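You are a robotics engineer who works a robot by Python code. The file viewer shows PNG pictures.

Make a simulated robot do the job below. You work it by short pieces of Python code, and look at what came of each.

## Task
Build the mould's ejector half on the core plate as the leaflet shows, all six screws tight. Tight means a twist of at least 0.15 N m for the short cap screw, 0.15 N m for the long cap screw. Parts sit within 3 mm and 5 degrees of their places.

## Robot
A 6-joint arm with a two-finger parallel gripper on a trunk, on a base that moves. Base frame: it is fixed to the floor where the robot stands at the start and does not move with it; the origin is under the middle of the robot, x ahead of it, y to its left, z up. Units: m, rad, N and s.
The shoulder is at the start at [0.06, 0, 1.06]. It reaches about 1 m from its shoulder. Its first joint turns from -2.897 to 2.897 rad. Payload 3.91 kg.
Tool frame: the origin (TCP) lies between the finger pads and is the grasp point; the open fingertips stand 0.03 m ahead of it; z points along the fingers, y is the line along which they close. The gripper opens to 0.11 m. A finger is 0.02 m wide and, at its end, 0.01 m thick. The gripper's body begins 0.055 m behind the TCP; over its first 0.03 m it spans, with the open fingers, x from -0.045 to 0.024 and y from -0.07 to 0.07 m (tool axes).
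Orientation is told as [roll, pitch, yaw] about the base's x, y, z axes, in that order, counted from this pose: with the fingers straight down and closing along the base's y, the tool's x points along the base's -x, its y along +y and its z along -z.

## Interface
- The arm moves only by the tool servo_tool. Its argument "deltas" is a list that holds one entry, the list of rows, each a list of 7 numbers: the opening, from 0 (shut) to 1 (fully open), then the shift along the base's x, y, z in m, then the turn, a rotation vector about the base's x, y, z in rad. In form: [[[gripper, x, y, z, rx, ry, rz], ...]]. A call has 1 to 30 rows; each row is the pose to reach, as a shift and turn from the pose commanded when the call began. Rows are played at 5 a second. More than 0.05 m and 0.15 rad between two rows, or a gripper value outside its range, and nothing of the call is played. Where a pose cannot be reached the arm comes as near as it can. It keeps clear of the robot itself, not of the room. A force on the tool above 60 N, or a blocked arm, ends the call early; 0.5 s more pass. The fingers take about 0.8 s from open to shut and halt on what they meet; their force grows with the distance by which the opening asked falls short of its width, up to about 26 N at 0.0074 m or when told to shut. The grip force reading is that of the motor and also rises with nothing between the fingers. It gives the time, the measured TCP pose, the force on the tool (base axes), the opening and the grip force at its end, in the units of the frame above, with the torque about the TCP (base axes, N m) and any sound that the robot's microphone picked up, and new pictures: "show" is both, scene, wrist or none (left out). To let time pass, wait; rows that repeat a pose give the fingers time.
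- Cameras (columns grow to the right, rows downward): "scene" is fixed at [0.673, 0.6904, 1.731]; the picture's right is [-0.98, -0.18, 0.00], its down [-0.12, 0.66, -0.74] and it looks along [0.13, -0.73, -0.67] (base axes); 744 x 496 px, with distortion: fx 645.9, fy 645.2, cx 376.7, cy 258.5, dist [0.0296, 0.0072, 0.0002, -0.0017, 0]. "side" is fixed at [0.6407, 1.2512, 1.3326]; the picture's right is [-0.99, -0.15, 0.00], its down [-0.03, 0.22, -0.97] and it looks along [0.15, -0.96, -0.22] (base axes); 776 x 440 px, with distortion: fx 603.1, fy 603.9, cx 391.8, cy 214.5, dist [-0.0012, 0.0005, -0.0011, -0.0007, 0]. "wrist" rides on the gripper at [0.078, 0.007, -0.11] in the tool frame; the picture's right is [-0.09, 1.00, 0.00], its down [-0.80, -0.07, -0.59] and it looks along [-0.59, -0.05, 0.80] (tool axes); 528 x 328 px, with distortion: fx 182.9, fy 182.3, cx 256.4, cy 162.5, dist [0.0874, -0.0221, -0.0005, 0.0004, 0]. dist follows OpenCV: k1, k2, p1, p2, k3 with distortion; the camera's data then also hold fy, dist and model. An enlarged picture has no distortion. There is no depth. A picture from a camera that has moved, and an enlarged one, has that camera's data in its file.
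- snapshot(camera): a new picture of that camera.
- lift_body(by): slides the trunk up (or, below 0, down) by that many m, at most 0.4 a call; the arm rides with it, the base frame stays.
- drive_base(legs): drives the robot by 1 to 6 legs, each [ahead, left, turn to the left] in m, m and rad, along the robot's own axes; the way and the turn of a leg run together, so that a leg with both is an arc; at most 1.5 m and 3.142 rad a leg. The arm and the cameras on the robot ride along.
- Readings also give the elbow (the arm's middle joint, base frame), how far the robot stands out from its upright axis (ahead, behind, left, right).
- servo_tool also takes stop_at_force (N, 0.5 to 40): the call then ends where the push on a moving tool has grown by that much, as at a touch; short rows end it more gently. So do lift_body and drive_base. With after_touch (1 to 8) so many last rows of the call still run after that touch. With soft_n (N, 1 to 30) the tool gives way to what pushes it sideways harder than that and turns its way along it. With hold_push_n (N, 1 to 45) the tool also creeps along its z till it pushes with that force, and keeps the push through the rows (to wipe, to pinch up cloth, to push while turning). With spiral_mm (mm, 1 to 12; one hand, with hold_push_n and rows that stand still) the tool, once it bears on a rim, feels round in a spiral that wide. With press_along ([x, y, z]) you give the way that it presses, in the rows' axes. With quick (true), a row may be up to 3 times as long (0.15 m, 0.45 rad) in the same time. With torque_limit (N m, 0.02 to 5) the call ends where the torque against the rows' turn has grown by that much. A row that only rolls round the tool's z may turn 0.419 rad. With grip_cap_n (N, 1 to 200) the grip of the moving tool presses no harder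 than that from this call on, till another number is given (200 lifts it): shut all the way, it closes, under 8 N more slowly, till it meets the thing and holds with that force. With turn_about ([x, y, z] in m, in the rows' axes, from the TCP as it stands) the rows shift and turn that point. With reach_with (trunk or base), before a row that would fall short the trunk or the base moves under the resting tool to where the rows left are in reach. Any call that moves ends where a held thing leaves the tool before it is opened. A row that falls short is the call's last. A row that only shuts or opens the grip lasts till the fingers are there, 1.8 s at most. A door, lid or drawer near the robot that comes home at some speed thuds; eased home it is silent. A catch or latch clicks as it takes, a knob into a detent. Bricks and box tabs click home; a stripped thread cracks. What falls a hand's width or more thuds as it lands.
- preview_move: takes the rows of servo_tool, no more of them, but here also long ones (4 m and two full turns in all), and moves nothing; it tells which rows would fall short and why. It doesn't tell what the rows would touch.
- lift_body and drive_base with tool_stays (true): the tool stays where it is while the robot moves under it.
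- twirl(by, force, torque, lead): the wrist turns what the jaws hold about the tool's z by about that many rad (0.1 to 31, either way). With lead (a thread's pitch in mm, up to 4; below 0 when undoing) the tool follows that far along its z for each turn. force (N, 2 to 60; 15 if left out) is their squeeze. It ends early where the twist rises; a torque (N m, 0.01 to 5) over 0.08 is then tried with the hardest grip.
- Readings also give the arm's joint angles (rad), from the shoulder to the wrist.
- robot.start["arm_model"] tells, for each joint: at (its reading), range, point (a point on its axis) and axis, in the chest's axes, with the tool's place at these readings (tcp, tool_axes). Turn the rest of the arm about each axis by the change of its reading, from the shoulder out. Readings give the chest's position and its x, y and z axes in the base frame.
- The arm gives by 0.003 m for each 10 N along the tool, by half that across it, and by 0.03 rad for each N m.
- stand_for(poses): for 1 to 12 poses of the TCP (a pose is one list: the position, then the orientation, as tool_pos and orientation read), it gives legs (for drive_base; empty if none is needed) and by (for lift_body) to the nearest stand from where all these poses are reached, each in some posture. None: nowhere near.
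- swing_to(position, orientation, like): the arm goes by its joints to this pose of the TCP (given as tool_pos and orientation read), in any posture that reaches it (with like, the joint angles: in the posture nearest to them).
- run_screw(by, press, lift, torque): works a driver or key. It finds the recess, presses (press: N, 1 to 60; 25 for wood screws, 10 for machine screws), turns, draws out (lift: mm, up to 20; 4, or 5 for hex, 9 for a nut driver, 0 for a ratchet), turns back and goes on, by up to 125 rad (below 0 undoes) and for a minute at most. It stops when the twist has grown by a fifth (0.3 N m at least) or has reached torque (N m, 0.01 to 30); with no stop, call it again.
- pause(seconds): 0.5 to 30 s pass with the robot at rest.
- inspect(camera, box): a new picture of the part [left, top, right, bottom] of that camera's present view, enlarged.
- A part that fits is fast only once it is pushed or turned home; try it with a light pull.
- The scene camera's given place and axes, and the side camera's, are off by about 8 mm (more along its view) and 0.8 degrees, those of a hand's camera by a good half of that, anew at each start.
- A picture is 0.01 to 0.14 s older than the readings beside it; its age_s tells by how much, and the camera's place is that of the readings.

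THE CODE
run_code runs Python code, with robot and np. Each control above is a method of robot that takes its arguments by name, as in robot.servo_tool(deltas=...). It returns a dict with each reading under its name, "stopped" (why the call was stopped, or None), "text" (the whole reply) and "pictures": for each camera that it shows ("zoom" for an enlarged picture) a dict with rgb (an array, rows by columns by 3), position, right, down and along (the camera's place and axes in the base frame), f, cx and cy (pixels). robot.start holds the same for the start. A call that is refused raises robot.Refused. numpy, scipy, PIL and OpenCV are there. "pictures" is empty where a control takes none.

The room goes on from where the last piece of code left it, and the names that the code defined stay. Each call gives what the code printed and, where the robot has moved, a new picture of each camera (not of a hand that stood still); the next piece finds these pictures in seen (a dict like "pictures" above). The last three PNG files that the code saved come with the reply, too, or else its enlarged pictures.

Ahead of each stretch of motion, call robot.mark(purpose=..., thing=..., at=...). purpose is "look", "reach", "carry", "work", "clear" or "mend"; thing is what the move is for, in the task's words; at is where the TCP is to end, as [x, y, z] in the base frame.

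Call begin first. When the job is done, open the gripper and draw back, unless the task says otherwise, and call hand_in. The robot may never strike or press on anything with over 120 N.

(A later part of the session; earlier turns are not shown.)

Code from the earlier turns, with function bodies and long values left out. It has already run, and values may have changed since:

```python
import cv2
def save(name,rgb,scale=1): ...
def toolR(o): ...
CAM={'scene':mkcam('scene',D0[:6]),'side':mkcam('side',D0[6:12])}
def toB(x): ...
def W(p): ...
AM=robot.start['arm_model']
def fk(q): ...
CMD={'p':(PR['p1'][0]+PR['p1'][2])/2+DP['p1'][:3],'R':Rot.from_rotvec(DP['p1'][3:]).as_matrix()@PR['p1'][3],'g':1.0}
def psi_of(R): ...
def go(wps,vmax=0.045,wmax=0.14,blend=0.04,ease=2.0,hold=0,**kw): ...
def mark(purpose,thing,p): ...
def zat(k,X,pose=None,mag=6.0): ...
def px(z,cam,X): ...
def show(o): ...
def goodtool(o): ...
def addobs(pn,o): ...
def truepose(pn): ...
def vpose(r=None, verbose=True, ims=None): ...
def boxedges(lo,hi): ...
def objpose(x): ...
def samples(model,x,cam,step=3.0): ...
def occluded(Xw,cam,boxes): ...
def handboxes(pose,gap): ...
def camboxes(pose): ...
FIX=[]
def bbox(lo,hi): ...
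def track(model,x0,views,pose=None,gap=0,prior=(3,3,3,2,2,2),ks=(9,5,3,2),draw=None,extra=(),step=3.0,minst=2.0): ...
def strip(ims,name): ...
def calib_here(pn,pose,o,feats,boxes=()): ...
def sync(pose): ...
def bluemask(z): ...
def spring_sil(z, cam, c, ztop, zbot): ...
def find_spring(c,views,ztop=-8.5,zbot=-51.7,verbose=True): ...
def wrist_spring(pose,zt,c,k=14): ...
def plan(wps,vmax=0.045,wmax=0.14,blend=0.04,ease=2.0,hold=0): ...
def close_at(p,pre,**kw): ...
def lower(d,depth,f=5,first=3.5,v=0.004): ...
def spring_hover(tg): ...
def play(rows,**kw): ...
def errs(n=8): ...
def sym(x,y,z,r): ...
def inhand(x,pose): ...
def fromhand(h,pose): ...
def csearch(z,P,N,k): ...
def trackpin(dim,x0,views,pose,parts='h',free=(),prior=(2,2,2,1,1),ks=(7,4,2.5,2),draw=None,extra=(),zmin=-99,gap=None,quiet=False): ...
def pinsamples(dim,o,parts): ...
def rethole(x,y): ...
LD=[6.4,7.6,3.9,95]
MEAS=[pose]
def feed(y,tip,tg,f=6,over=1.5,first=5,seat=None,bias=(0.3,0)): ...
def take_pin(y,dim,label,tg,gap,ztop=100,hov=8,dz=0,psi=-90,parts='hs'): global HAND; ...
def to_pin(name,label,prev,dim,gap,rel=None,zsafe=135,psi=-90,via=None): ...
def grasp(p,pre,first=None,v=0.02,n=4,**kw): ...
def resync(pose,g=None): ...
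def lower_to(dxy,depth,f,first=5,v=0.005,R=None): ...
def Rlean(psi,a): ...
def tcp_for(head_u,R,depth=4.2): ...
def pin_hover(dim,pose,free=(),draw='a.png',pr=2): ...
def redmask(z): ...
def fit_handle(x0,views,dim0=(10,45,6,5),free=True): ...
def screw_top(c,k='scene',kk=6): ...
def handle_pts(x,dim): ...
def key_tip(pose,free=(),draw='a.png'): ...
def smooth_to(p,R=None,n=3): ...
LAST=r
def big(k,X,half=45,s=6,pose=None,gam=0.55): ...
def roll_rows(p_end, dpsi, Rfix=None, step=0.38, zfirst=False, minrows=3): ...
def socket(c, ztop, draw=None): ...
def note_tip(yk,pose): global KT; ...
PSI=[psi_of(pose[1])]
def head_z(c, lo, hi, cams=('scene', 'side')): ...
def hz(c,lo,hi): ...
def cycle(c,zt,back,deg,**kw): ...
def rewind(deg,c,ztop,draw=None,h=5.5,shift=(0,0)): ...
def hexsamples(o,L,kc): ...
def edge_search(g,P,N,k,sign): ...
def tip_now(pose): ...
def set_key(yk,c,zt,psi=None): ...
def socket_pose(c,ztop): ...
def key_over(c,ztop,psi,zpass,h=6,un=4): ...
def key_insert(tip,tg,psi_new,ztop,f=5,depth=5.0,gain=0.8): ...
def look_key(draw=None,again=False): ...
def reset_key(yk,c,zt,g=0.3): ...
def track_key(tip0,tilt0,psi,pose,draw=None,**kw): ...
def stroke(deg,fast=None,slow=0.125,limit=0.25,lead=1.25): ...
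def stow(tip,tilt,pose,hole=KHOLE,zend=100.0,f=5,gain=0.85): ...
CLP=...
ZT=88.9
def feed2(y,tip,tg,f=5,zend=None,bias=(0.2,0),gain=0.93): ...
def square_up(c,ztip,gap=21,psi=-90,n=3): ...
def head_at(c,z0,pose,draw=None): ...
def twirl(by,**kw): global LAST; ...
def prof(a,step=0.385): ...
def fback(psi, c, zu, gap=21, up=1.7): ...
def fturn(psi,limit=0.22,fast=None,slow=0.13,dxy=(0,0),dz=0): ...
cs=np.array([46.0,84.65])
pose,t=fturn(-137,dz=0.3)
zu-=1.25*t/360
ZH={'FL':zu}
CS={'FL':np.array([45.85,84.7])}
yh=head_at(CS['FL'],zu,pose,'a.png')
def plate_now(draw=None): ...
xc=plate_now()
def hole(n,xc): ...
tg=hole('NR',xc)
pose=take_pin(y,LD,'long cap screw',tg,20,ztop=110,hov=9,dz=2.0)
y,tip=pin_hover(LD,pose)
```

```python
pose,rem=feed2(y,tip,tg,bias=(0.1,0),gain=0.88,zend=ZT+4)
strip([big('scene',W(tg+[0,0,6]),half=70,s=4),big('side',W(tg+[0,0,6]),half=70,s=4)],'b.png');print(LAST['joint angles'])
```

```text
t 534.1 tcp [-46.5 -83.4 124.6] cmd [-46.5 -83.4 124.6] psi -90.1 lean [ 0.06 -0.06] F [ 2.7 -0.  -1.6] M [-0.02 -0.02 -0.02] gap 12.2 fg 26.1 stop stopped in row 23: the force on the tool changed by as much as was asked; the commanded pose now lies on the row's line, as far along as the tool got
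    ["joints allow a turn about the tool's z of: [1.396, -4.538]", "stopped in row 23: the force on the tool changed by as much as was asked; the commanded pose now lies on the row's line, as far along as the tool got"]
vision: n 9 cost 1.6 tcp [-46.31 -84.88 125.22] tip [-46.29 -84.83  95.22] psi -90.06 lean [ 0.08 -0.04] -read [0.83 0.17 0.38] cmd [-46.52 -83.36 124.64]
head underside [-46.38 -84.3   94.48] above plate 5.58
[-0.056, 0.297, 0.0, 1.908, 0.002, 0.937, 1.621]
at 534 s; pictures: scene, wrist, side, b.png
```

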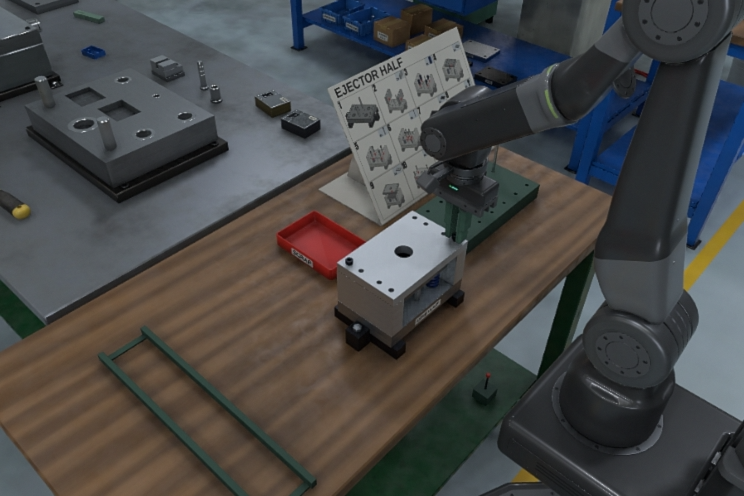

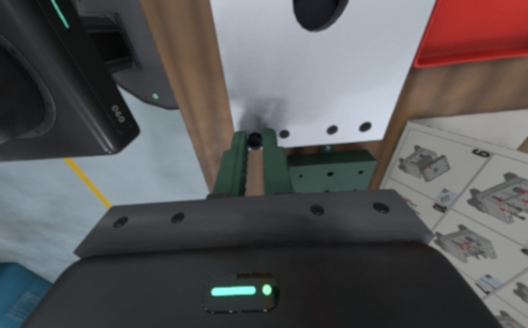

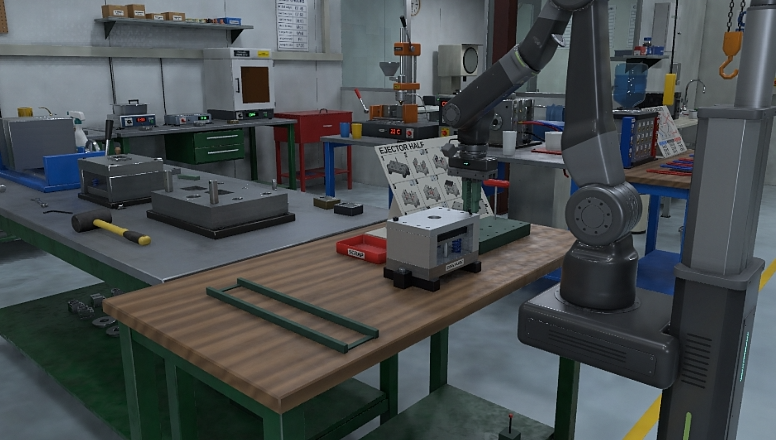

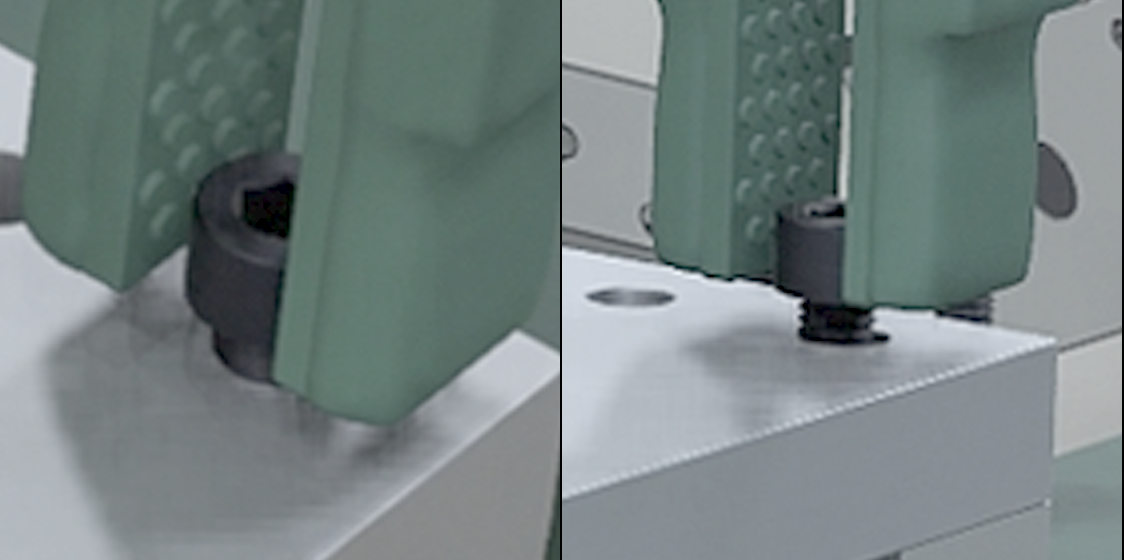

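```python
def jlim(m=5):
    q=LAST['joint angles'][6];pn=psi_of(toolR(LAST['orientation']));p=PSI[0]+((pn-PSI[0]+180)%360-180)
    return p-np.degrees(3.002-q)+m,p+np.degrees(3.002+q)-m
def run_down(n,c,zu,strokes=4,first=True):
    lo,hi=jlim();print('range',round(lo),round(hi));c=np.array(c,float)
    if first:
        pose,t=fturn(lo);zu-=1.25*t/360;assert not LAST['stopped']
    for i in range(strokes):
        pose=fback(hi,c,zu,up=1.7 if zu-ZT>3 else 2.1);yh=head_at(c,zu,pose,'a.png');print('expected',round(zu-ZT,2));ZH[n]=zu;CS[n]=c
        assert abs(yh[2]-zu)<0.9,'head not where expected'
        zu+=0.25*(yh[2]-zu);c=c+0.3*(yh[:2]-c)
        pose,t=fturn(lo);zu-=1.25*t/360;ZH[n]=zu;CS[n]=c
        assert not LAST['stopped'] and np.linalg.norm(LAST['contact_force'])<15
    print('proud now',round(zu-ZT,2));return pose
PSI[0]=-90.0;mark('work','long cap screw',(-46.2,-84.6,ZT+32.5))
pose=run_down('NR',(-46.2,-84.6),94.45)
```

```text
range -164 170
t 535.5 tcp [-46.8 -83.1 124.4] cmd [-46.3 -84.9 125. ] psi -164.5 lean [ 0.09 -0.1 ] F [-0.8 -0.4  0.5] M [ 0.01 -0.    0.  ] gap 12.2 fg 26.0 stop None
    ["joints allow a turn about the tool's z of: [0.0, -5.934]"]
turned 74.2
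vision: n 1 cost 0.3 tcp [-47.32 -84.36 124.91] tip [-47.37 -84.33  94.91] psi -164.54 lean [0.06 0.1 ] -read [-0.08  0.02 -0.45] cmd [-46.31 -84.88 124.96]
t 540.2 tcp [-43.7 -85.4 126.2] cmd [-46.2 -84.6 125.9] psi 169.8 lean [ 0.15 -0.14] F [ 0.6  0.2 -0.6] M [-0.01 -0.02  0.03] gap 21.2 fg 0.0 stop None
    ["joints allow a turn about the tool's z of: [5.934, 0.0]"]
vision: n 4 cost 2.0 tcp [-45.66 -85.9  126.65] tip [-45.65 -85.86  96.65] psi 169.75 lean [ 0.08 -0.02] -read [-1.09 -0.15  0.05] cmd [-46.2  -84.6  125.89]
pin [-46.37 -84.84  94.04  -0.05  -0.05] sd [0.05 0.03 0.06 0.19 0.2 ] dim [ 6.4  7.6  3.9 95. ] tip [-46.29 -84.93  -0.96] n [17, 19, 38] inl 0.78
head proud by 5.14
expected 5.29
t 541.6 tcp [-45.7 -84.1 126.9] cmd [-45.8 -85.5 126.4] psi 169.8 lean [ 0.17 -0.03] F [-3.2  2.  -0.3] M [0.06 0.06 0.01] gap 11.8 fg 26.0 stop None
    ['mean force: [-0.54, 0.37, -0.1]', "joints allow a turn about the tool's z of: [5.934, 0.0]"]
t 545.4 tcp [-46.  -84.1 126.6] cmd [-45.8 -85.5 125.3] psi -164.8 lean [ 0.39 -0.13] F [-3.7  3.2  1.4] M [ 0.01  0.06 -0.02] gap 10.5 fg 26.2 stop None
    ["joints allow a turn about the tool's z of: [0.0, -5.934]"]
turned 334.0
vision: n 1 cost 0.0 tcp [-46.67 -84.61 125.93] tip [-46.63 -84.38  95.93] psi -164.84 lean [ 0.43 -0.08] -read [-0.05 -0.02 -0.06] cmd [-45.82 -85.51 125.26]
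t 550.3 tcp [-43.7 -83.9 123. ] cmd [-46.3 -84.7 124.7] psi 169.6 lean [ 0.2  -0.15] F [-0.8  0.2 -1. ] M [-0.01  0.   -0.02] gap 20.6 fg 0.0 stop None
    ["joints allow a turn about the tool's z of: [5.934, 0.0]"]
vision: n 4 cost 1.2 tcp [-44.66 -85.43 123.78] tip [-44.58 -85.26  93.78] psi 169.52 lean [ 0.31 -0.16] -read [-0.22 -0.51  0.08] cmd [-46.25 -84.67 124.69]
pin [-46.52 -84.5   92.85  -0.03  -0.05] sd [0.04 0.03 0.06 0.19 0.2 ] dim [ 6.4  7.6  3.9 95. ] tip [-46.43 -84.54  -2.15] n [18, 19, 38] inl 0.88
head proud by 3.95
expected 4.09
t 551.6 tcp [-44.3 -85.3 124.4] cmd [-45.1 -85.2 124.1] psi 169.6 lean [ 0.51 -0.39] F [2.8 4.8 5.1] M [ 0.07 -0.03 -0.04] gap 12.4 fg 26.4 stop None
    ['mean force: [0.54, 0.66, 0.44]', "joints allow a turn about the tool's z of: [5.934, 0.0]"]
t 555.4 tcp [-44.7 -83.4 122.6] cmd [-45.1 -85.2 122.9] psi -164.1 lean [0.5  0.14] F [0.8 4.8 1.3] M [ 0.17 -0.02  0.03] gap 12.0 fg 25.9 stop None
    ["joints allow a turn about the tool's z of: [0.0, -5.934]"]
turned 334.0
vision: n 1 cost 0.3 tcp [-45.41 -84.83 123.07] tip [-45.42 -84.64  93.07] psi -164.16 lean [0.37 0.03] -read [-0.38 -0.27  0.1 ] cmd [-45.14 -85.2  122.89]
t 560.4 tcp [-47.1 -84.2 124. ] cmd [-46.3 -84.6 123.9] psi 169.4 lean [ 0.33 -0.12] F [-0.6 -0.5 -0.2] M [ 0.02 -0.01 -0.02] gap 20.9 fg 0.0 stop None
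    ["joints allow a turn about the tool's z of: [5.934, 0.0]"]
vision: n 3 cost 0.3 tcp [-46.97 -84.6  123.34] tip [-46.95 -84.43  93.34] psi 169.54 lean [ 0.33 -0.04] -read [ 0.28  0.18 -0.13] cmd [-46.33 -84.62 123.9 ]
pin [-46.74 -84.21  91.85  -0.03  -0.05] sd [0.05 0.03 0.07 0.19 0.2 ] dim [ 6.4  7.6  3.9 95. ] tip [-46.66 -84.25  -3.15] n [16, 16, 38] inl 0.86
head proud by 2.95
expected 2.9
t 561.1 tcp [-46.5 -84.1 123.6] cmd [-46.8 -84.6 123.5] psi 169.4 lean [ 0.34 -0.06] F [ 0.4 -0.1  0.3] M [-0.03  0.01 -0.04] gap 12.1 fg 25.5 stop None
    ['mean force: [0.13, 0.21, -0.45]', "joints allow a turn about the tool's z of: [5.934, 0.0]"]
t 564.9 tcp [-45.4 -83.8 121.5] cmd [-46.8 -84.6 122.3] psi -164.6 lean [ 0.46 -0.17] F [0.1 4.9 0.7] M [ 0.11 -0.01 -0.03] gap 11.8 fg 26.4 stop None
    ["joints allow a turn about the tool's z of: [0.0, -5.934]"]
turned 334.0
vision: n 1 cost 0.5 tcp [-46.47 -84.67 121.93] tip [-46.39 -84.42  91.93] psi -164.59 lean [ 0.48 -0.15] -read [-0.47 -0.24 -0.36] cmd [-46.78 -84.61 122.35]
t 570.1 tcp [-45.6 -83.6 122.1] cmd [-46.5 -84.5 122.8] psi 169.6 lean [ 0.13 -0.26] F [-0.1  0.9 -0.2] M [ 0.03 -0.01  0.  ] gap 21.1 fg 0.1 stop None
    ["joints allow a turn about the tool's z of: [5.934, 0.0]"]
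vision: n 4 cost 1.9 tcp [-45.53 -85.15 122.96] tip [-45.47 -85.1   92.96] psi 169.58 lean [ 0.1  -0.11] -read [-0.44 -0.92  0.17] cmd [-46.45 -84.5  122.75]
pin [-46.49 -84.38  90.49  -0.03  -0.06] sd [0.04 0.03 0.06 0.19 0.2 ] dim [ 6.4  7.6  3.9 95. ] tip [-46.39 -84.44  -4.51] n [18, 19, 38] inl 0.83
head proud by 1.59
expected 1.75
t 570.9 tcp [-45.5 -83.2 121.8] cmd [-45.8 -85.  122.9] psi 169.6 lean [ 0.31 -0.23] F [ 0.   2.6 -0.2] M [ 0.08 -0.01  0.  ] gap 12.0 fg 26.0 stop None
    ['mean force: [1.13, 1.51, 0.44]', "joints allow a turn about the tool's z of: [5.934, 0.0]"]
t 574.7 tcp [-45.3 -83.9 121.2] cmd [-45.8 -85.  121.7] psi -164.8 lean [ 0.44 -0.3 ] F [3.6 0.3 0. ] M [ 0.05 -0.14  0.08] gap 12.0 fg 25.7 stop None
    ["joints allow a turn about the tool's z of: [0.0, -5.934]"]
turned 334.0
vision: n 1 cost 0.1 tcp [-45.62 -85.05 121.58] tip [-45.45 -84.87  91.58] psi -164.76 lean [ 0.34 -0.32] -read [0.23 0.12 0.14] cmd [-45.81 -84.96 121.74]
proud now 0.55
at 575 s; pictures: scene, wrist, side, a.png
```

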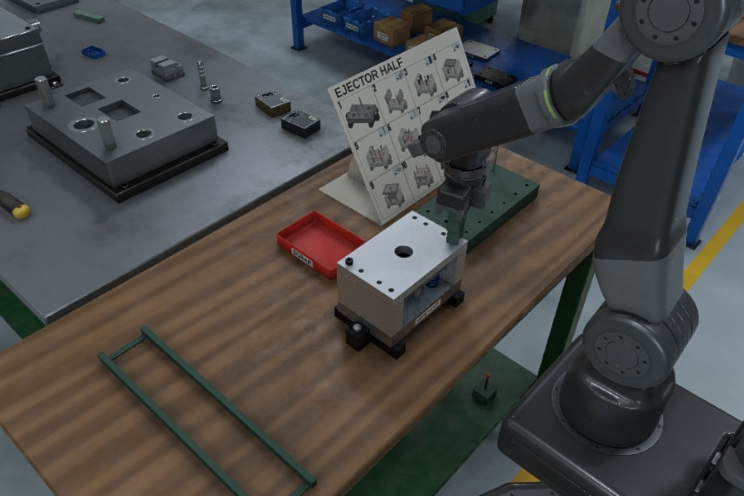

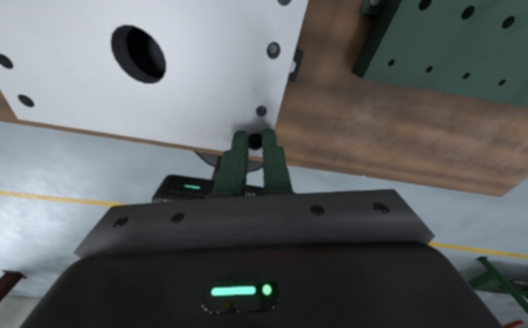

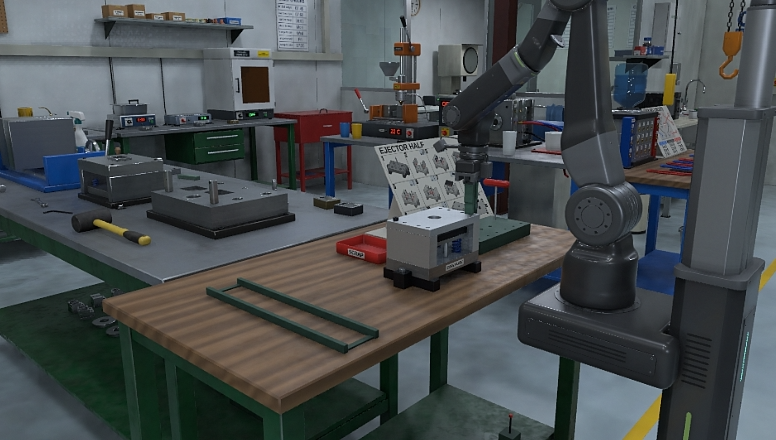

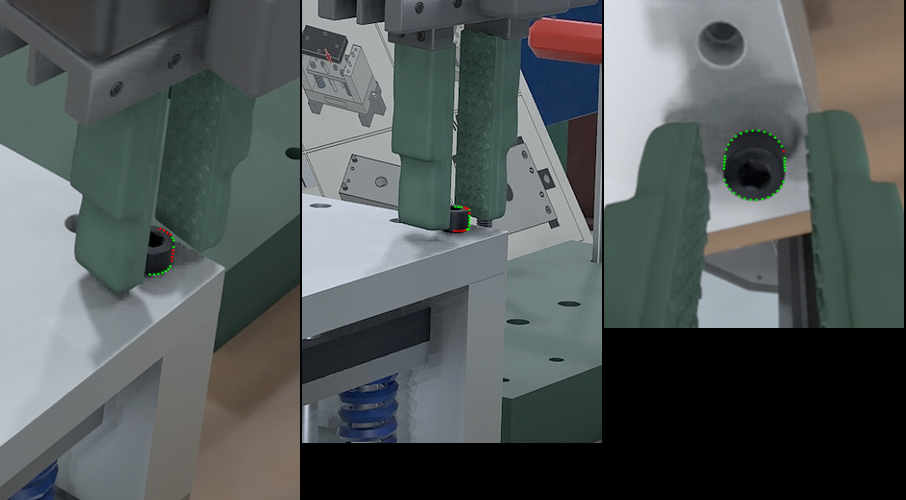

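```python
pose,y=to_pin('L3','long cap screw','long cap screw',LD,26,rel=22,zsafe=152)
yh=head_at(CS['NR'],ZH['NR'],pose);yh=head_at(CS['FL'],ZH['FL'],pose);xc=plate_now()
tg=hole('NL',xc);print(tg)
pose=take_pin(y,LD,'long cap screw',tg,20,ztop=112,hov=9,dz=2.0)
y,tip=pin_hover(LD,pose)
```

```text
t 575.4 tcp [-47.6 -85.1 120.4] cmd [-45.7 -85.  121.6] psi -164.4 lean [0.21 0.12] F [ 1.4  0.  -0.1] M [-0.04 -0.   -0.01] gap 21.5 fg 0.1 stop None
    ['mean force: [1.78, -0.37, 0.02]', "joints allow a turn about the tool's z of: [0.0, -5.934]"]
t 579.7 tcp [ 120.5 -315.1   94.2] cmd [ 120.3 -316.2   94.2] psi -90.2 lean [0.17 0.34] F [-0.   0.4  0.6] M [ 0.04 -0.    0.  ] gap 25.9 fg 0.1 stop None
    ["joints allow a turn about the tool's z of: [1.745, -4.189]"]
vision: n 9 cost 2.0 tcp [ 121.18 -316.75   95.35] tip [ 121.07 -316.71   65.35] psi -90.21 lean [0.08 0.22] -read [ 0.67 -0.74  0.39] cmd [ 120.27 -316.18   94.2 ]
pin [ 120.14 -318.01   49.15   -0.19   -0.05] sd [0.02 0.05 0.06 0.08 0.04] dim [ 6.4  7.6  3.9 95. ] tip [ 120.22 -318.32  -45.85] n [102, 59, 106] inl 0.91
pin [-46.34 -84.49  89.34  -0.1   -0.07] sd [0.08 0.12 0.08 0.19 0.19] dim [ 6.4  7.6  3.9 95. ] tip [-46.22 -84.66  -5.66] n [38, 38, 0] inl 0.76
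head proud by 0.44
pin [45.92 84.77 89.55 -0.01 -0.04] sd [0.09 0.09 0.07 0.19 0.19] dim [ 6.4  7.6  3.9 95. ] tip [45.99 84.75 -5.45] n [38, 38, 0] inl 0.75
head proud by 0.65
track [-0.58 -0.51 72.42 -0.01 -0.1  -0.07] sd [0.02 0.03 0.02 0.01 0.01 0.01] n [474, 488] inl 0.95
[-46.4082  84.3357  88.9   ]
t 581.3 tcp [ 120.6 -318.    79.2] cmd [ 120.1 -318.    80.5] psi -90.2 lean [-0.06  0.46] F [ 0.8 -0.2  0.7] M [-0.03  0.04 -0.04] gap 12.5 fg 26.1 stop None
    ["joints allow a turn about the tool's z of: [1.745, -4.189]"]
vision: n 9 cost 1.4 tcp [ 119.86 -318.06   79.7 ] tip [ 119.71 -318.06   49.7 ] psi -90.32 lean [-0.   0.3] -read [-0.26 -0.36  0.53] cmd [ 120.14 -318.01   80.45]
pin [ 119.68 -317.94   49.56   -0.03   -0.29] sd [0.02 0.06 0.12 0.1  0.04] dim [ 6.4  7.6  3.9 95. ] tip [ 120.17 -317.99  -45.43] n [88, 103] inl 0.96
in hand [ 0.1198 -0.0256 30.1357]
t 586.4 tcp [-48.6  84.5 223.9] cmd [-46.4  83.1 223.1] psi -90.2 lean [0.06 0.23] F [ 0.2 -0.3 -1.2] M [ 0.    0.   -0.02] gap 12.5 fg 25.8 stop None
    ["joints allow a turn about the tool's z of: [0.873, -5.061]"]
vision: n 9 cost 2.1 tcp [-48.58  83.57 223.75] tip [-48.68  83.56 193.75] psi -90.21 lean [-0.03  0.2 ] -read [ 0.21  0.38 -0.22] cmd [-46.41  83.14 223.15]
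pred [-48.71  83.68 193.62  -0.06  -0.39   0.  ]
pin [-48.74  83.51 193.35  -0.28  -0.42] sd [0.02 0.03 0.05 0.04 0.03] dim [ 6.4  7.6  3.9 95. ] tip [-48.05  83.04  98.35] n [129, 142, 153] inl 0.84
at 586 s; pictures: scene, wrist, side, a.png
```

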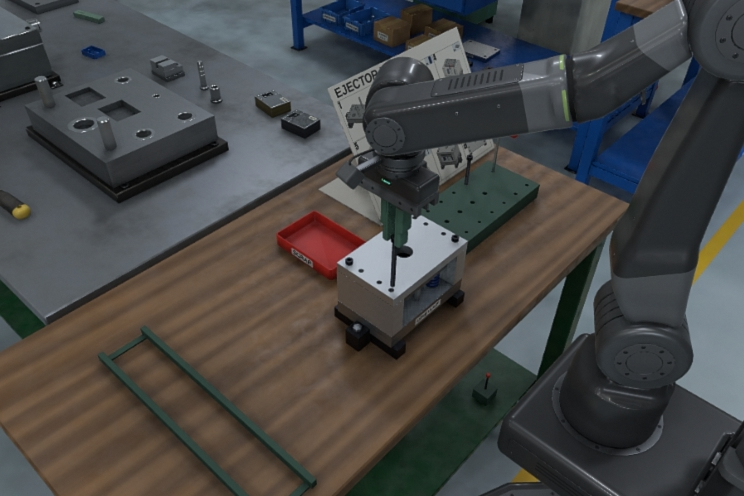

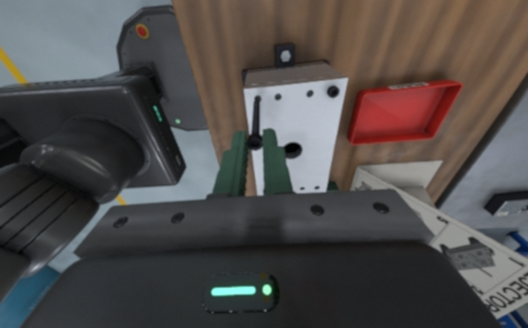

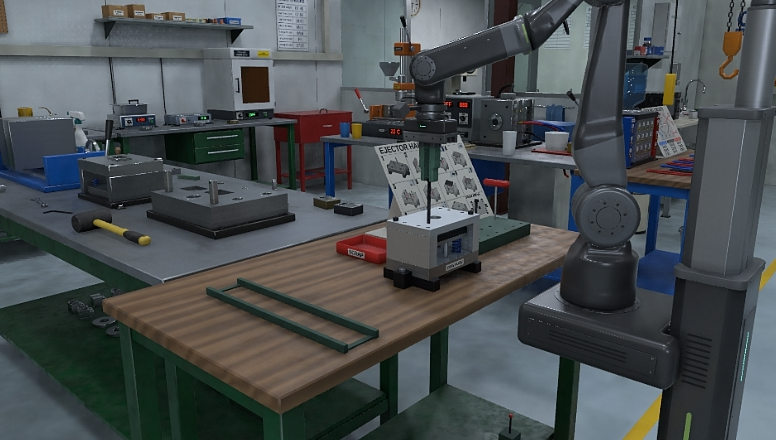

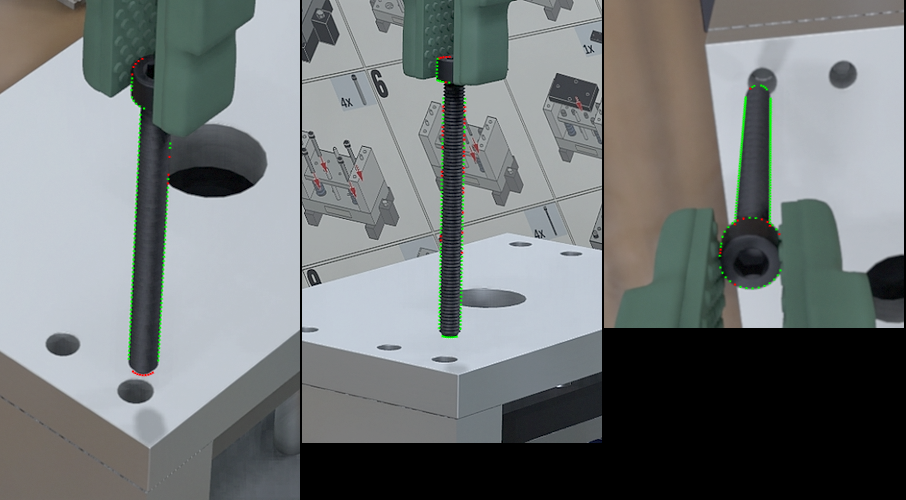

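```python
pose,rem=feed2(y,tip,tg,bias=(0.1,0),gain=0.88,zend=ZT+4)
strip([big('scene',W(tg+[0,0,6]),half=70,s=4),big('side',W(tg+[0,0,6]),half=70,s=4)],'b.png');print(LAST['joint angles'])
```

```text
t 592.0 tcp [-45.8  85.4 123.8] cmd [-45.8  85.4 123.8] psi -90.2 lean [0.18 0.97] F [-3.9  1.2  1.7] M [-0.03  0.05 -0.04] gap 12.4 fg 26.5 stop stopped in row 24: the force on the tool changed by as much as was asked; the commanded pose now lies on the row's line, as far along as the tool got
    ["joints allow a turn about the tool's z of: [0.873, -5.061]", "stopped in row 24: the force on the tool changed by as much as was asked; the commanded pose now lies on the row's line, as far along as the tool got"]
vision: n 9 cost 0.7 tcp [-45.84  84.94 124.61] tip [-46.34  84.97  94.61] psi -90.23 lean [0.05 0.96] -read [-0.39 -0.15  0.43] cmd [-45.77  85.44 123.84]
head underside [-46.36  85.09  94.48] above plate 5.58
[-0.52, 0.344, 0.0, 1.848, 0.014, 0.965, 2.08]
at 592 s; pictures: scene, wrist, side, b.png
```

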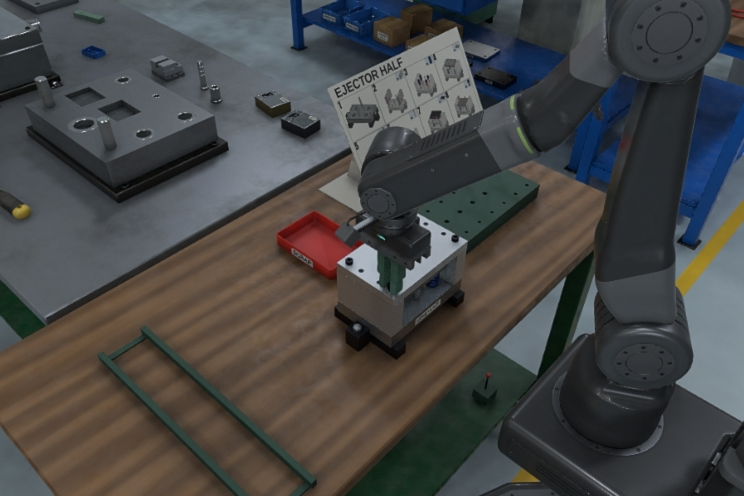

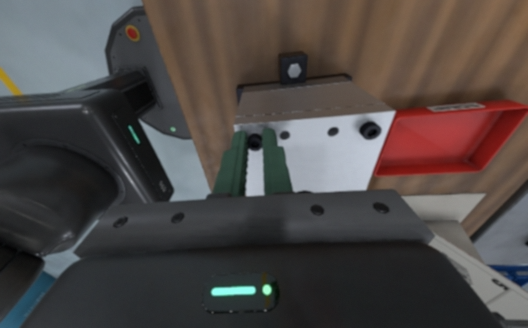

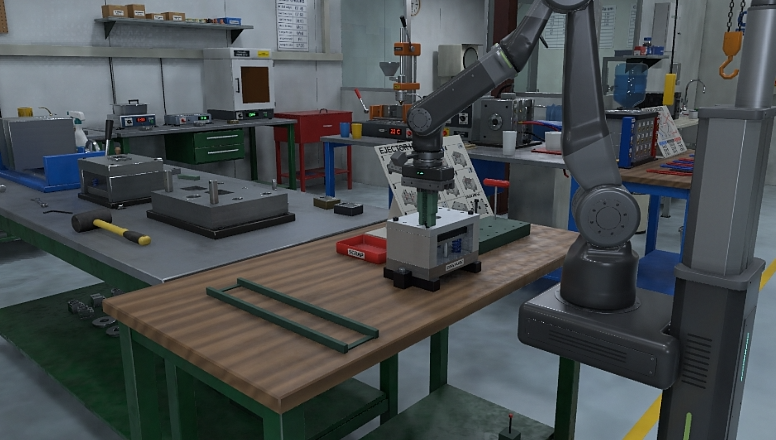

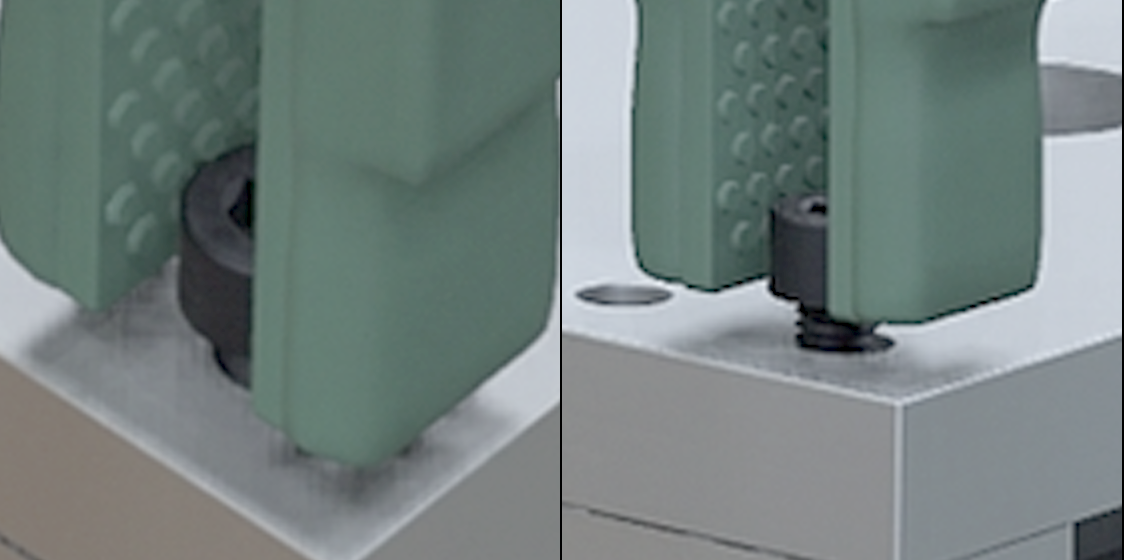

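```python
import io,contextlib
def start_turn(c,zu):
    lo,hi=jlim();p=toB(CMD['p']);t=PSI[0]-lo
    go([((p[0]+0.6*(c[0]-p[0]),p[1]+0.6*(c[1]-p[1]),p[2]-1.25*t/360),lo,None)],ease=1.5,torque_limit=0.22);assert not LAST['stopped'];PSI[0]=lo
    pose,o=vpose();resync(pose,0.7);return zu-1.25*t/360
def quiet(f,*a,**k):
    b=io.StringIO()
    try:
        with contextlib.redirect_stdout(b):return f(*a,**k)
    finally:print('\n'.join(l[:150] for l in b.getvalue().split('\n') if not l.startswith(('    [','vision','pin'))))
PSI[0]=-90.0;mark('work','long cap screw',(-46.2,84.7,ZT+32.5))
zu=start_turn((-46.2,84.7),94.45)
pose=quiet(run_down,'NL',(-46.2,84.7),zu,first=False)
```

```text
t 593.8 tcp [-45.8  85.4 123.8] cmd [-46.1  84.8 124.4] psi -138.0 lean [0.18 0.32] F [-4.  -0.5  0.9] M [0.03 0.09 0.03] gap 12.4 fg 26.1 stop None
    ["joints allow a turn about the tool's z of: [0.0, -5.934]"]
vision: n 0 cost 0.0 tcp [-45.87  85.13 123.83] tip [-46.05  85.13  93.83] psi -138.03 lean [0.   0.34] -read [0. 0. 0.] cmd [-46.05  84.8  124.44]
range -137 197
t 598.5 tcp [-46.4  84.7 125.9] cmd [-46.2  84.7 126. ] psi -163.4 lean [0.2  0.12] F [0.3 0.2 0.2] M [0.01 0.01 0.01] gap 21.2 fg 0.1 stop None
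head proud by 6.59
expected 5.38

Traceback (most recent call last):
  File "code124", line 13, in <module>
    pose=quiet(run_down,'NL',(-46.2,84.7),zu,first=False)
  File "code124", line 9, in quiet
    with contextlib.redirect_stdout(b):return f(*a,**k)
                                              ~^^^^^^^^
  File "code121", line 10, in run_down
    assert abs(yh[2]-zu)<0.9,'head not where expected'
           ^^^^^^^^^^^^^^^^^
AssertionError: head not where expected
at 598 s; pictures: scene, wrist, side, a.png
```

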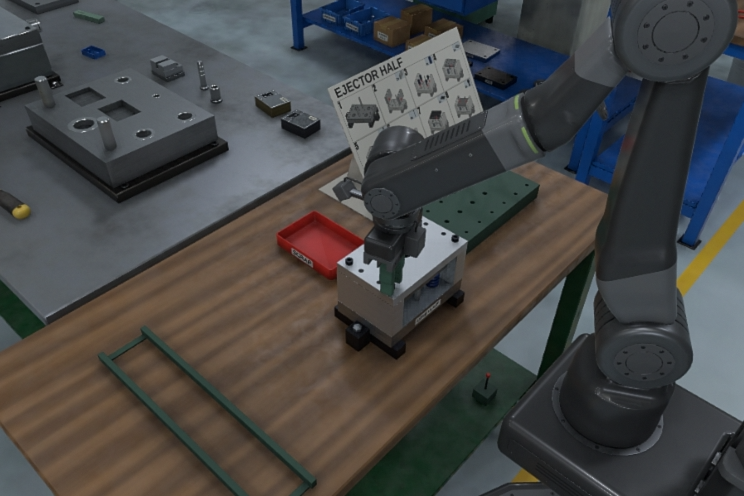

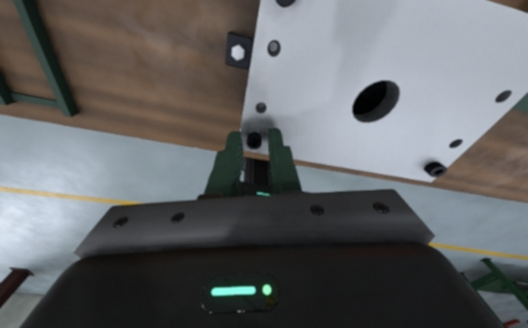

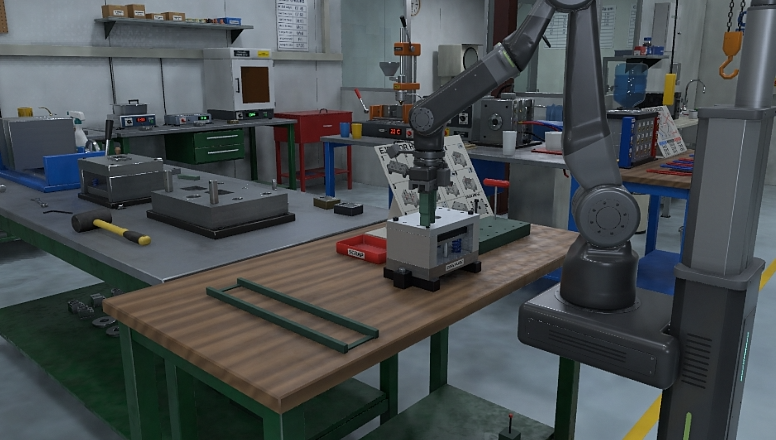

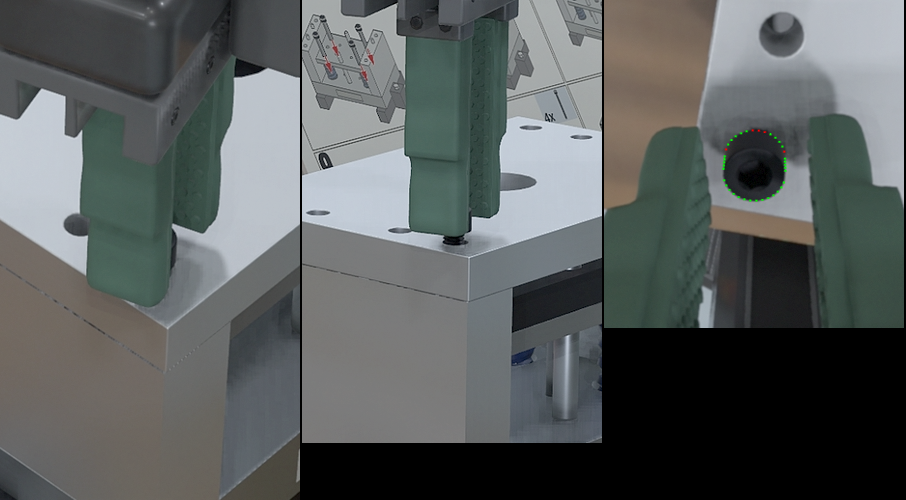

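```python
pose=MEAS[0]
def head_at(c,z0,pose,draw=None,pxy=1):
    m=W((c[0],c[1],z0+3));V=[('scene',zat('scene',m)),('side',zat('side',m)),('wrist',zat('wrist',m,pose,mag=4))]
    y,_=trackpin(LD,[c[0],c[1],z0,0,0],V,pose,'h',prior=(pxy,pxy,1.5,.2,.2),draw=draw,ks=(6,4,2.5,2));print('head proud by',round(y[2]-ZT,2));return y
yh=head_at((-46.2,84.7),94.3,pose,pxy=0.03);yh=head_at((-46.2,84.7),94.3,pose,pxy=1)
print(toB(pose[0]))
m=W((-46.2,84.7,ZT+4));z=zat('side',m);c=px(z,CAM['side'],m);s=14;half=25
M=np.array([[s,0,half*s-c[0]*s],[0,s,half*s-c[1]*s]],float);im=cv2.warpAffine(z['rgb'],M,(2*half*s,2*half*s),flags=cv2.INTER_CUBIC);im=np.clip(255*(im/255.)**.55,0,255).astype(np.uint8)
for zz,col in((94.3,(0,255,0)),(95.5,(255,0,0))):
    for a in (px(z,CAM['side'],np.array([W((-46.2+6.4*np.cos(a),84.7+6.4*np.sin(a),zz)) for a in np.radians(np.arange(20,220,10))]))-c+half)*s:cv2.circle(im,(int(a[0]),int(a[1])),2,col,-1)
save('a.png',im,1)
```

```text
pin [-46.2   84.73  94.97  -0.1   -0.02] sd [0.03 0.02 0.09 0.19 0.2 ] dim [ 6.4  7.6  3.9 95. ] tip [-46.17  84.57  -0.03] n [0, 0, 38] inl 0.92
head proud by 6.07
pin [-45.86  84.82  95.52  -0.01  -0.  ] sd [0.25 0.05 0.42 0.2  0.2 ] dim [ 6.4  7.6  3.9 95. ] tip [-45.86  84.8    0.52] n [0, 0, 38] inl 0.92
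head proud by 6.62
[-46.2434  83.893  126.4899]
at 598 s; pictures: a.png
```

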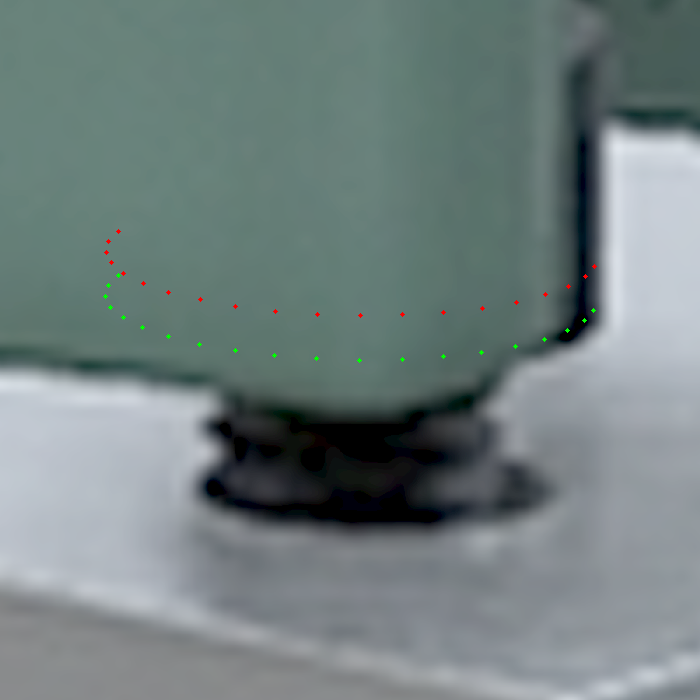

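```python
def run_down(n,c,zu,strokes=4,back=True,blind=False):
    lo,hi=jlim();print('range',round(lo),round(hi));c=np.array(c,float)
    for i in range(strokes):
        if back or i:
            pose=fback(hi,c,zu,up=1.7 if zu-ZT>3 else 2.1);yh=head_at(c,zu,pose,'a.png',pxy=0.03 if blind else 1);print('expected',round(zu-ZT,2));ZH[n]=zu;CS[n]=c
            assert abs(yh[2]-zu)<(1.4 if blind else 0.9),'head not where expected'
            if not blind:zu+=0.25*(yh[2]-zu);c=c+0.3*(yh[:2]-c)
        pose,t=fturn(lo);zu-=1.25*t/360;ZH[n]=zu;CS[n]=c
        assert not LAST['stopped'] and np.linalg.norm(LAST['contact_force'])<15
    print('proud now',round(zu-ZT,2));return pose
pose=quiet(run_down,'NL',(-46.15,84.7),94.2,back=False,blind=True)
```

```text
range -137 197
t 599.2 tcp [-45.5  85.7 124.6] cmd [-46.2  84.1 126.3] psi -163.4 lean [0.26 0.14] F [0.1 0.9 0.4] M [ 0.05  0.05 -0.04] gap 12.2 fg 25.9 stop None
t 603.1 tcp [-46.1  85.2 124.8] cmd [-46.2  84.1 125.2] psi -138.0 lean [0.22 0.35] F [-1.7  2.7  0.8] M [0.02 0.04 0.03] gap 11.8 fg 25.8 stop None
turned 334.1
t 607.6 tcp [-46.1  82.5 126.3] cmd [-46.2  84.7 124.7] psi -163.7 lean [-0.02  0.06] F [-0.1  0.2  0.5] M [-0.01  0.   -0.02] gap 21.1 fg 0.1 stop No
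head proud by 4.74
expected 4.14
t 608.3 tcp [-44.6  85.6 124.1] cmd [-45.6  83.2 124.9] psi -163.6 lean [0.19 0.17] F [-0.1  4.9 -0.7] M [ 0.05 -0.   -0.04] gap 11.9 fg 26.0 stop Non
t 612.1 tcp [-44.8  86.9 122.5] cmd [-45.6  83.2 123.8] psi -137.7 lean [0.18 0.32] F [-1.3  4.1  0. ] M [0.15 0.07 0.01] gap 11.9 fg 26.1 stop None
turned 334.0
t 617.0 tcp [-45.   84.  122.4] cmd [-46.2  84.7 124. ] psi -163.3 lean [0.35 0.04] F [-0.8  0.7  0. ] M [-0.02 -0.01 -0.02] gap 21.2 fg 0.1 stop None
head proud by 3.53
expected 2.98
t 617.8 tcp [-46.5  85.6 124.2] cmd [-45.7  84.  123.9] psi -163.9 lean [0.28 0.08] F [-0.4  1.8  0. ] M [-0.01 -0.01  0.02] gap 12.1 fg 26.0 stop Non
t 621.6 tcp [-46.   84.3 123.2] cmd [-45.7  84.  122.8] psi -137.7 lean [0.14 0.36] F [-0.6  3.   1.5] M [ 0.02  0.   -0.01] gap 10.8 fg 26.0 stop Non
turned 334.0
t 626.0 tcp [-45.6  85.  122.9] cmd [-46.2  84.7 122.8] psi -163.6 lean [-0.1   0.33] F [0.8 0.4 0.6] M [ 0.02 -0.01  0.01] gap 20.6 fg 0.1 stop None
head proud by 2.6
expected 1.82
t 626.5 tcp [-46.1  85.2 121.9] cmd [-46.1  84.7 122.4] psi -163.6 lean [ 0.18 -0.01] F [0.1 0.2 0.8] M [-0.03 -0.01  0.02] gap 12.2 fg 25.4 stop None
t 630.4 tcp [-45.7  85.6 122.4] cmd [-46.1  84.7 121.2] psi -138.2 lean [-0.03  0.2 ] F [ 1.6 -2.3  2.6] M [-0.03  0.01  0.01] gap 12.2 fg 25.4 stop N
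turned 334.0
proud now 0.66
at 630 s; pictures: scene, wrist, side, a.png
```

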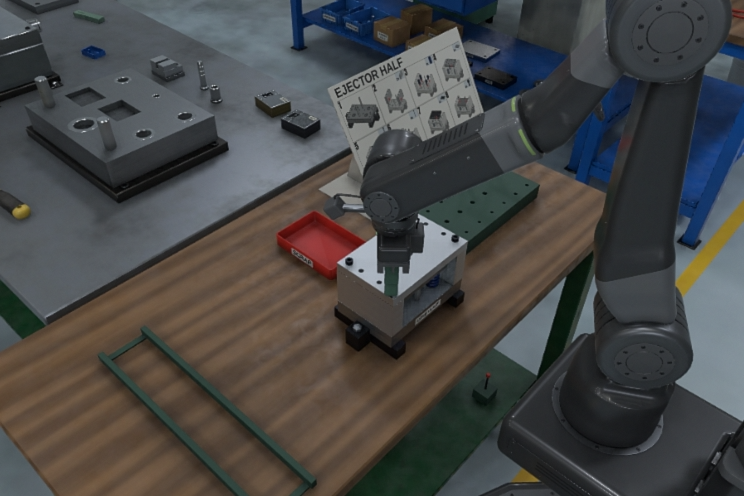

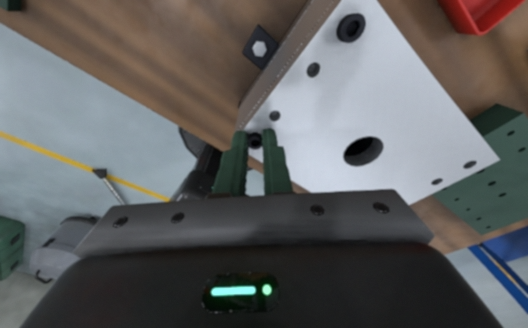

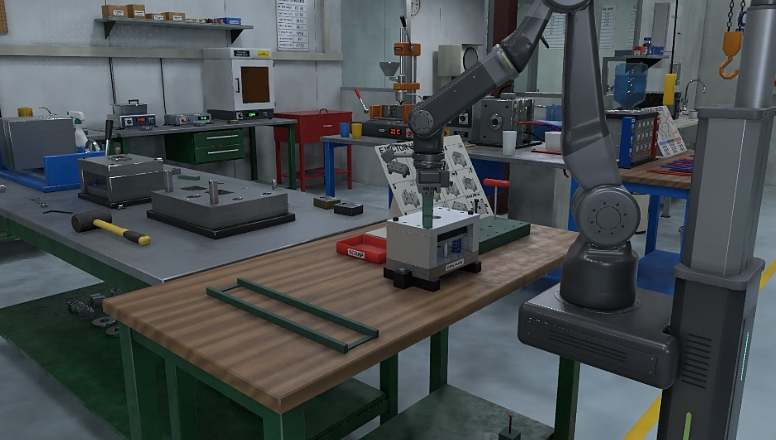

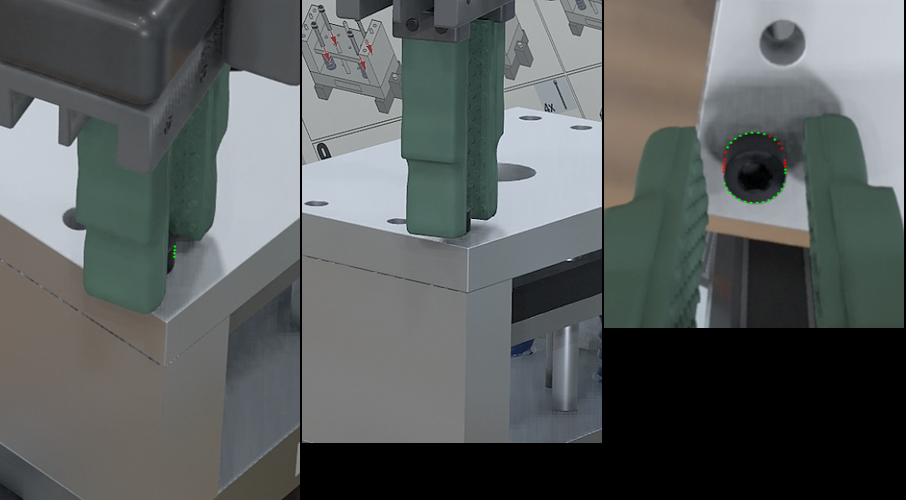

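```python
pose,y=to_pin('L4','long cap screw','long cap screw',LD,26,rel=22,zsafe=152)
for n in('NL','NR','FL'):yh=head_at(CS[n],ZH[n],pose);ZH[n]=yh[2]
xc=plate_now();tg=hole('FR',xc);print(tg)
pose=take_pin(y,LD,'long cap screw',tg,20,ztop=110,hov=9,dz=2.0)
y,tip=pin_hover(LD,pose)
```

```text
t 631.5 tcp [-45.8  85.7 122.7] cmd [-46.1  85.  122. ] psi -138.3 lean [-0.03  0.2 ] F [-0.3 -0.2  0. ] M [-0.01  0.04  0.02] gap 21.9 fg 0.1 stop None
    ['mean force: [-0.3, -0.39, 0.23]', "joints allow a turn about the tool's z of: [0.0, -5.934]"]
t 636.2 tcp [ 121.9 -361.3   93. ] cmd [ 120.7 -361.9   94.2] psi -90.4 lean [0.06 0.23] F [-0.6 -0.2  1. ] M [-0.01 -0.02  0.03] gap 26.1 fg 0.1 stop None
    ["joints allow a turn about the tool's z of: [1.745, -4.014]"]
vision: n 10 cost 1.4 tcp [ 121.24 -362.21   93.57] tip [ 121.13 -362.15   63.57] psi -90.27 lean [0.12 0.22] -read [-0.17 -0.59  0.19] cmd [ 120.68 -361.85   94.2 ]
pin [ 120.15 -363.06   49.35   -0.04    0.03] sd [0.02 0.04 0.06 0.08 0.04] dim [ 6.4  7.6  3.9 95. ] tip [ 120.11 -363.13  -45.65] n [101, 77, 108] inl 0.9
pin [-46.34  84.79  89.39  -0.15  -0.11] sd [0.08 0.1  0.09 0.2  0.2 ] dim [ 6.4  7.6  3.9 95. ] tip [-46.16  84.55  -5.6 ] n [38, 38, 0] inl 0.7
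head proud by 0.49
pin [-46.28 -84.59  89.25  -0.07  -0.02] sd [0.08 0.12 0.08 0.19 0.19] dim [ 6.4  7.6  3.9 95. ] tip [-46.24 -84.71  -5.75] n [38, 38, 0] inl 0.78
head proud by 0.35
pin [45.92 84.77 89.55 -0.01 -0.04] sd [0.09 0.09 0.07 0.19 0.19] dim [ 6.4  7.6  3.9 95. ] tip [46.   84.75 -5.45] n [38, 38, 0] inl 0.74
head proud by 0.65
track [-0.57 -0.51 72.42 -0.02 -0.1  -0.07] sd [0.02 0.03 0.02 0.01 0.01 0.01] n [471, 479] inl 0.94
[ 45.5522 -85.0472  88.9   ]
t 637.9 tcp [ 119.4 -361.6   79.8] cmd [ 120.2 -363.1   80.6] psi -90.4 lean [-0.06  0.12] F [-0.3  0.1 -0.4] M [ 0.02 -0.02  0.04] gap 12.4 fg 25.9 stop None
    ["joints allow a turn about the tool's z of: [1.745, -4.014]"]
vision: n 9 cost 2.8 tcp [ 119.6  -363.25   80.49] tip [ 119.54 -363.25   50.49] psi -90.31 lean [-0.   0.1] -read [ 1.23 -0.85  0.44] cmd [ 120.15 -363.06   80.65]
pin [ 119.52 -363.14   49.49   -0.02   -0.37] sd [0.02 0.06 0.1  0.1  0.04] dim [ 6.4  7.6  3.9 95. ] tip [ 120.13 -363.17  -45.5 ] n [91, 103] inl 0.96
in hand [ 0.1106 -0.0234 31.0001]
t 642.0 tcp [ 45.3 -85.3 225.1] cmd [ 45.6 -86.2 223.9] psi -90.3 lean [-0.11  0.12] F [ 1.  -0.7  0.3] M [ 0.01 -0.01  0.02] gap 12.4 fg 26.1 stop None
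    ["joints allow a turn about the tool's z of: [1.396, -4.538]"]
vision: n 10 cost 1.3 tcp [ 45.01 -85.43 225.64] tip [ 44.96 -85.57 195.64] psi -90.31 lean [-0.26  0.09] -read [-0.04  0.12  0.51] cmd [ 45.55 -86.25 223.92]
pred [ 44.94 -85.47 194.64  -0.28  -0.39   0.  ]
pin [ 44.93 -85.26 194.65  -0.05  -0.42] sd [0.02 0.04 0.05 0.04 0.03] dim [ 6.4  7.6  3.9 95. ] tip [ 45.63 -85.35  99.65] n [139, 141, 150] inl 0.8
at 642 s; pictures: scene, wrist, side, a.png
```

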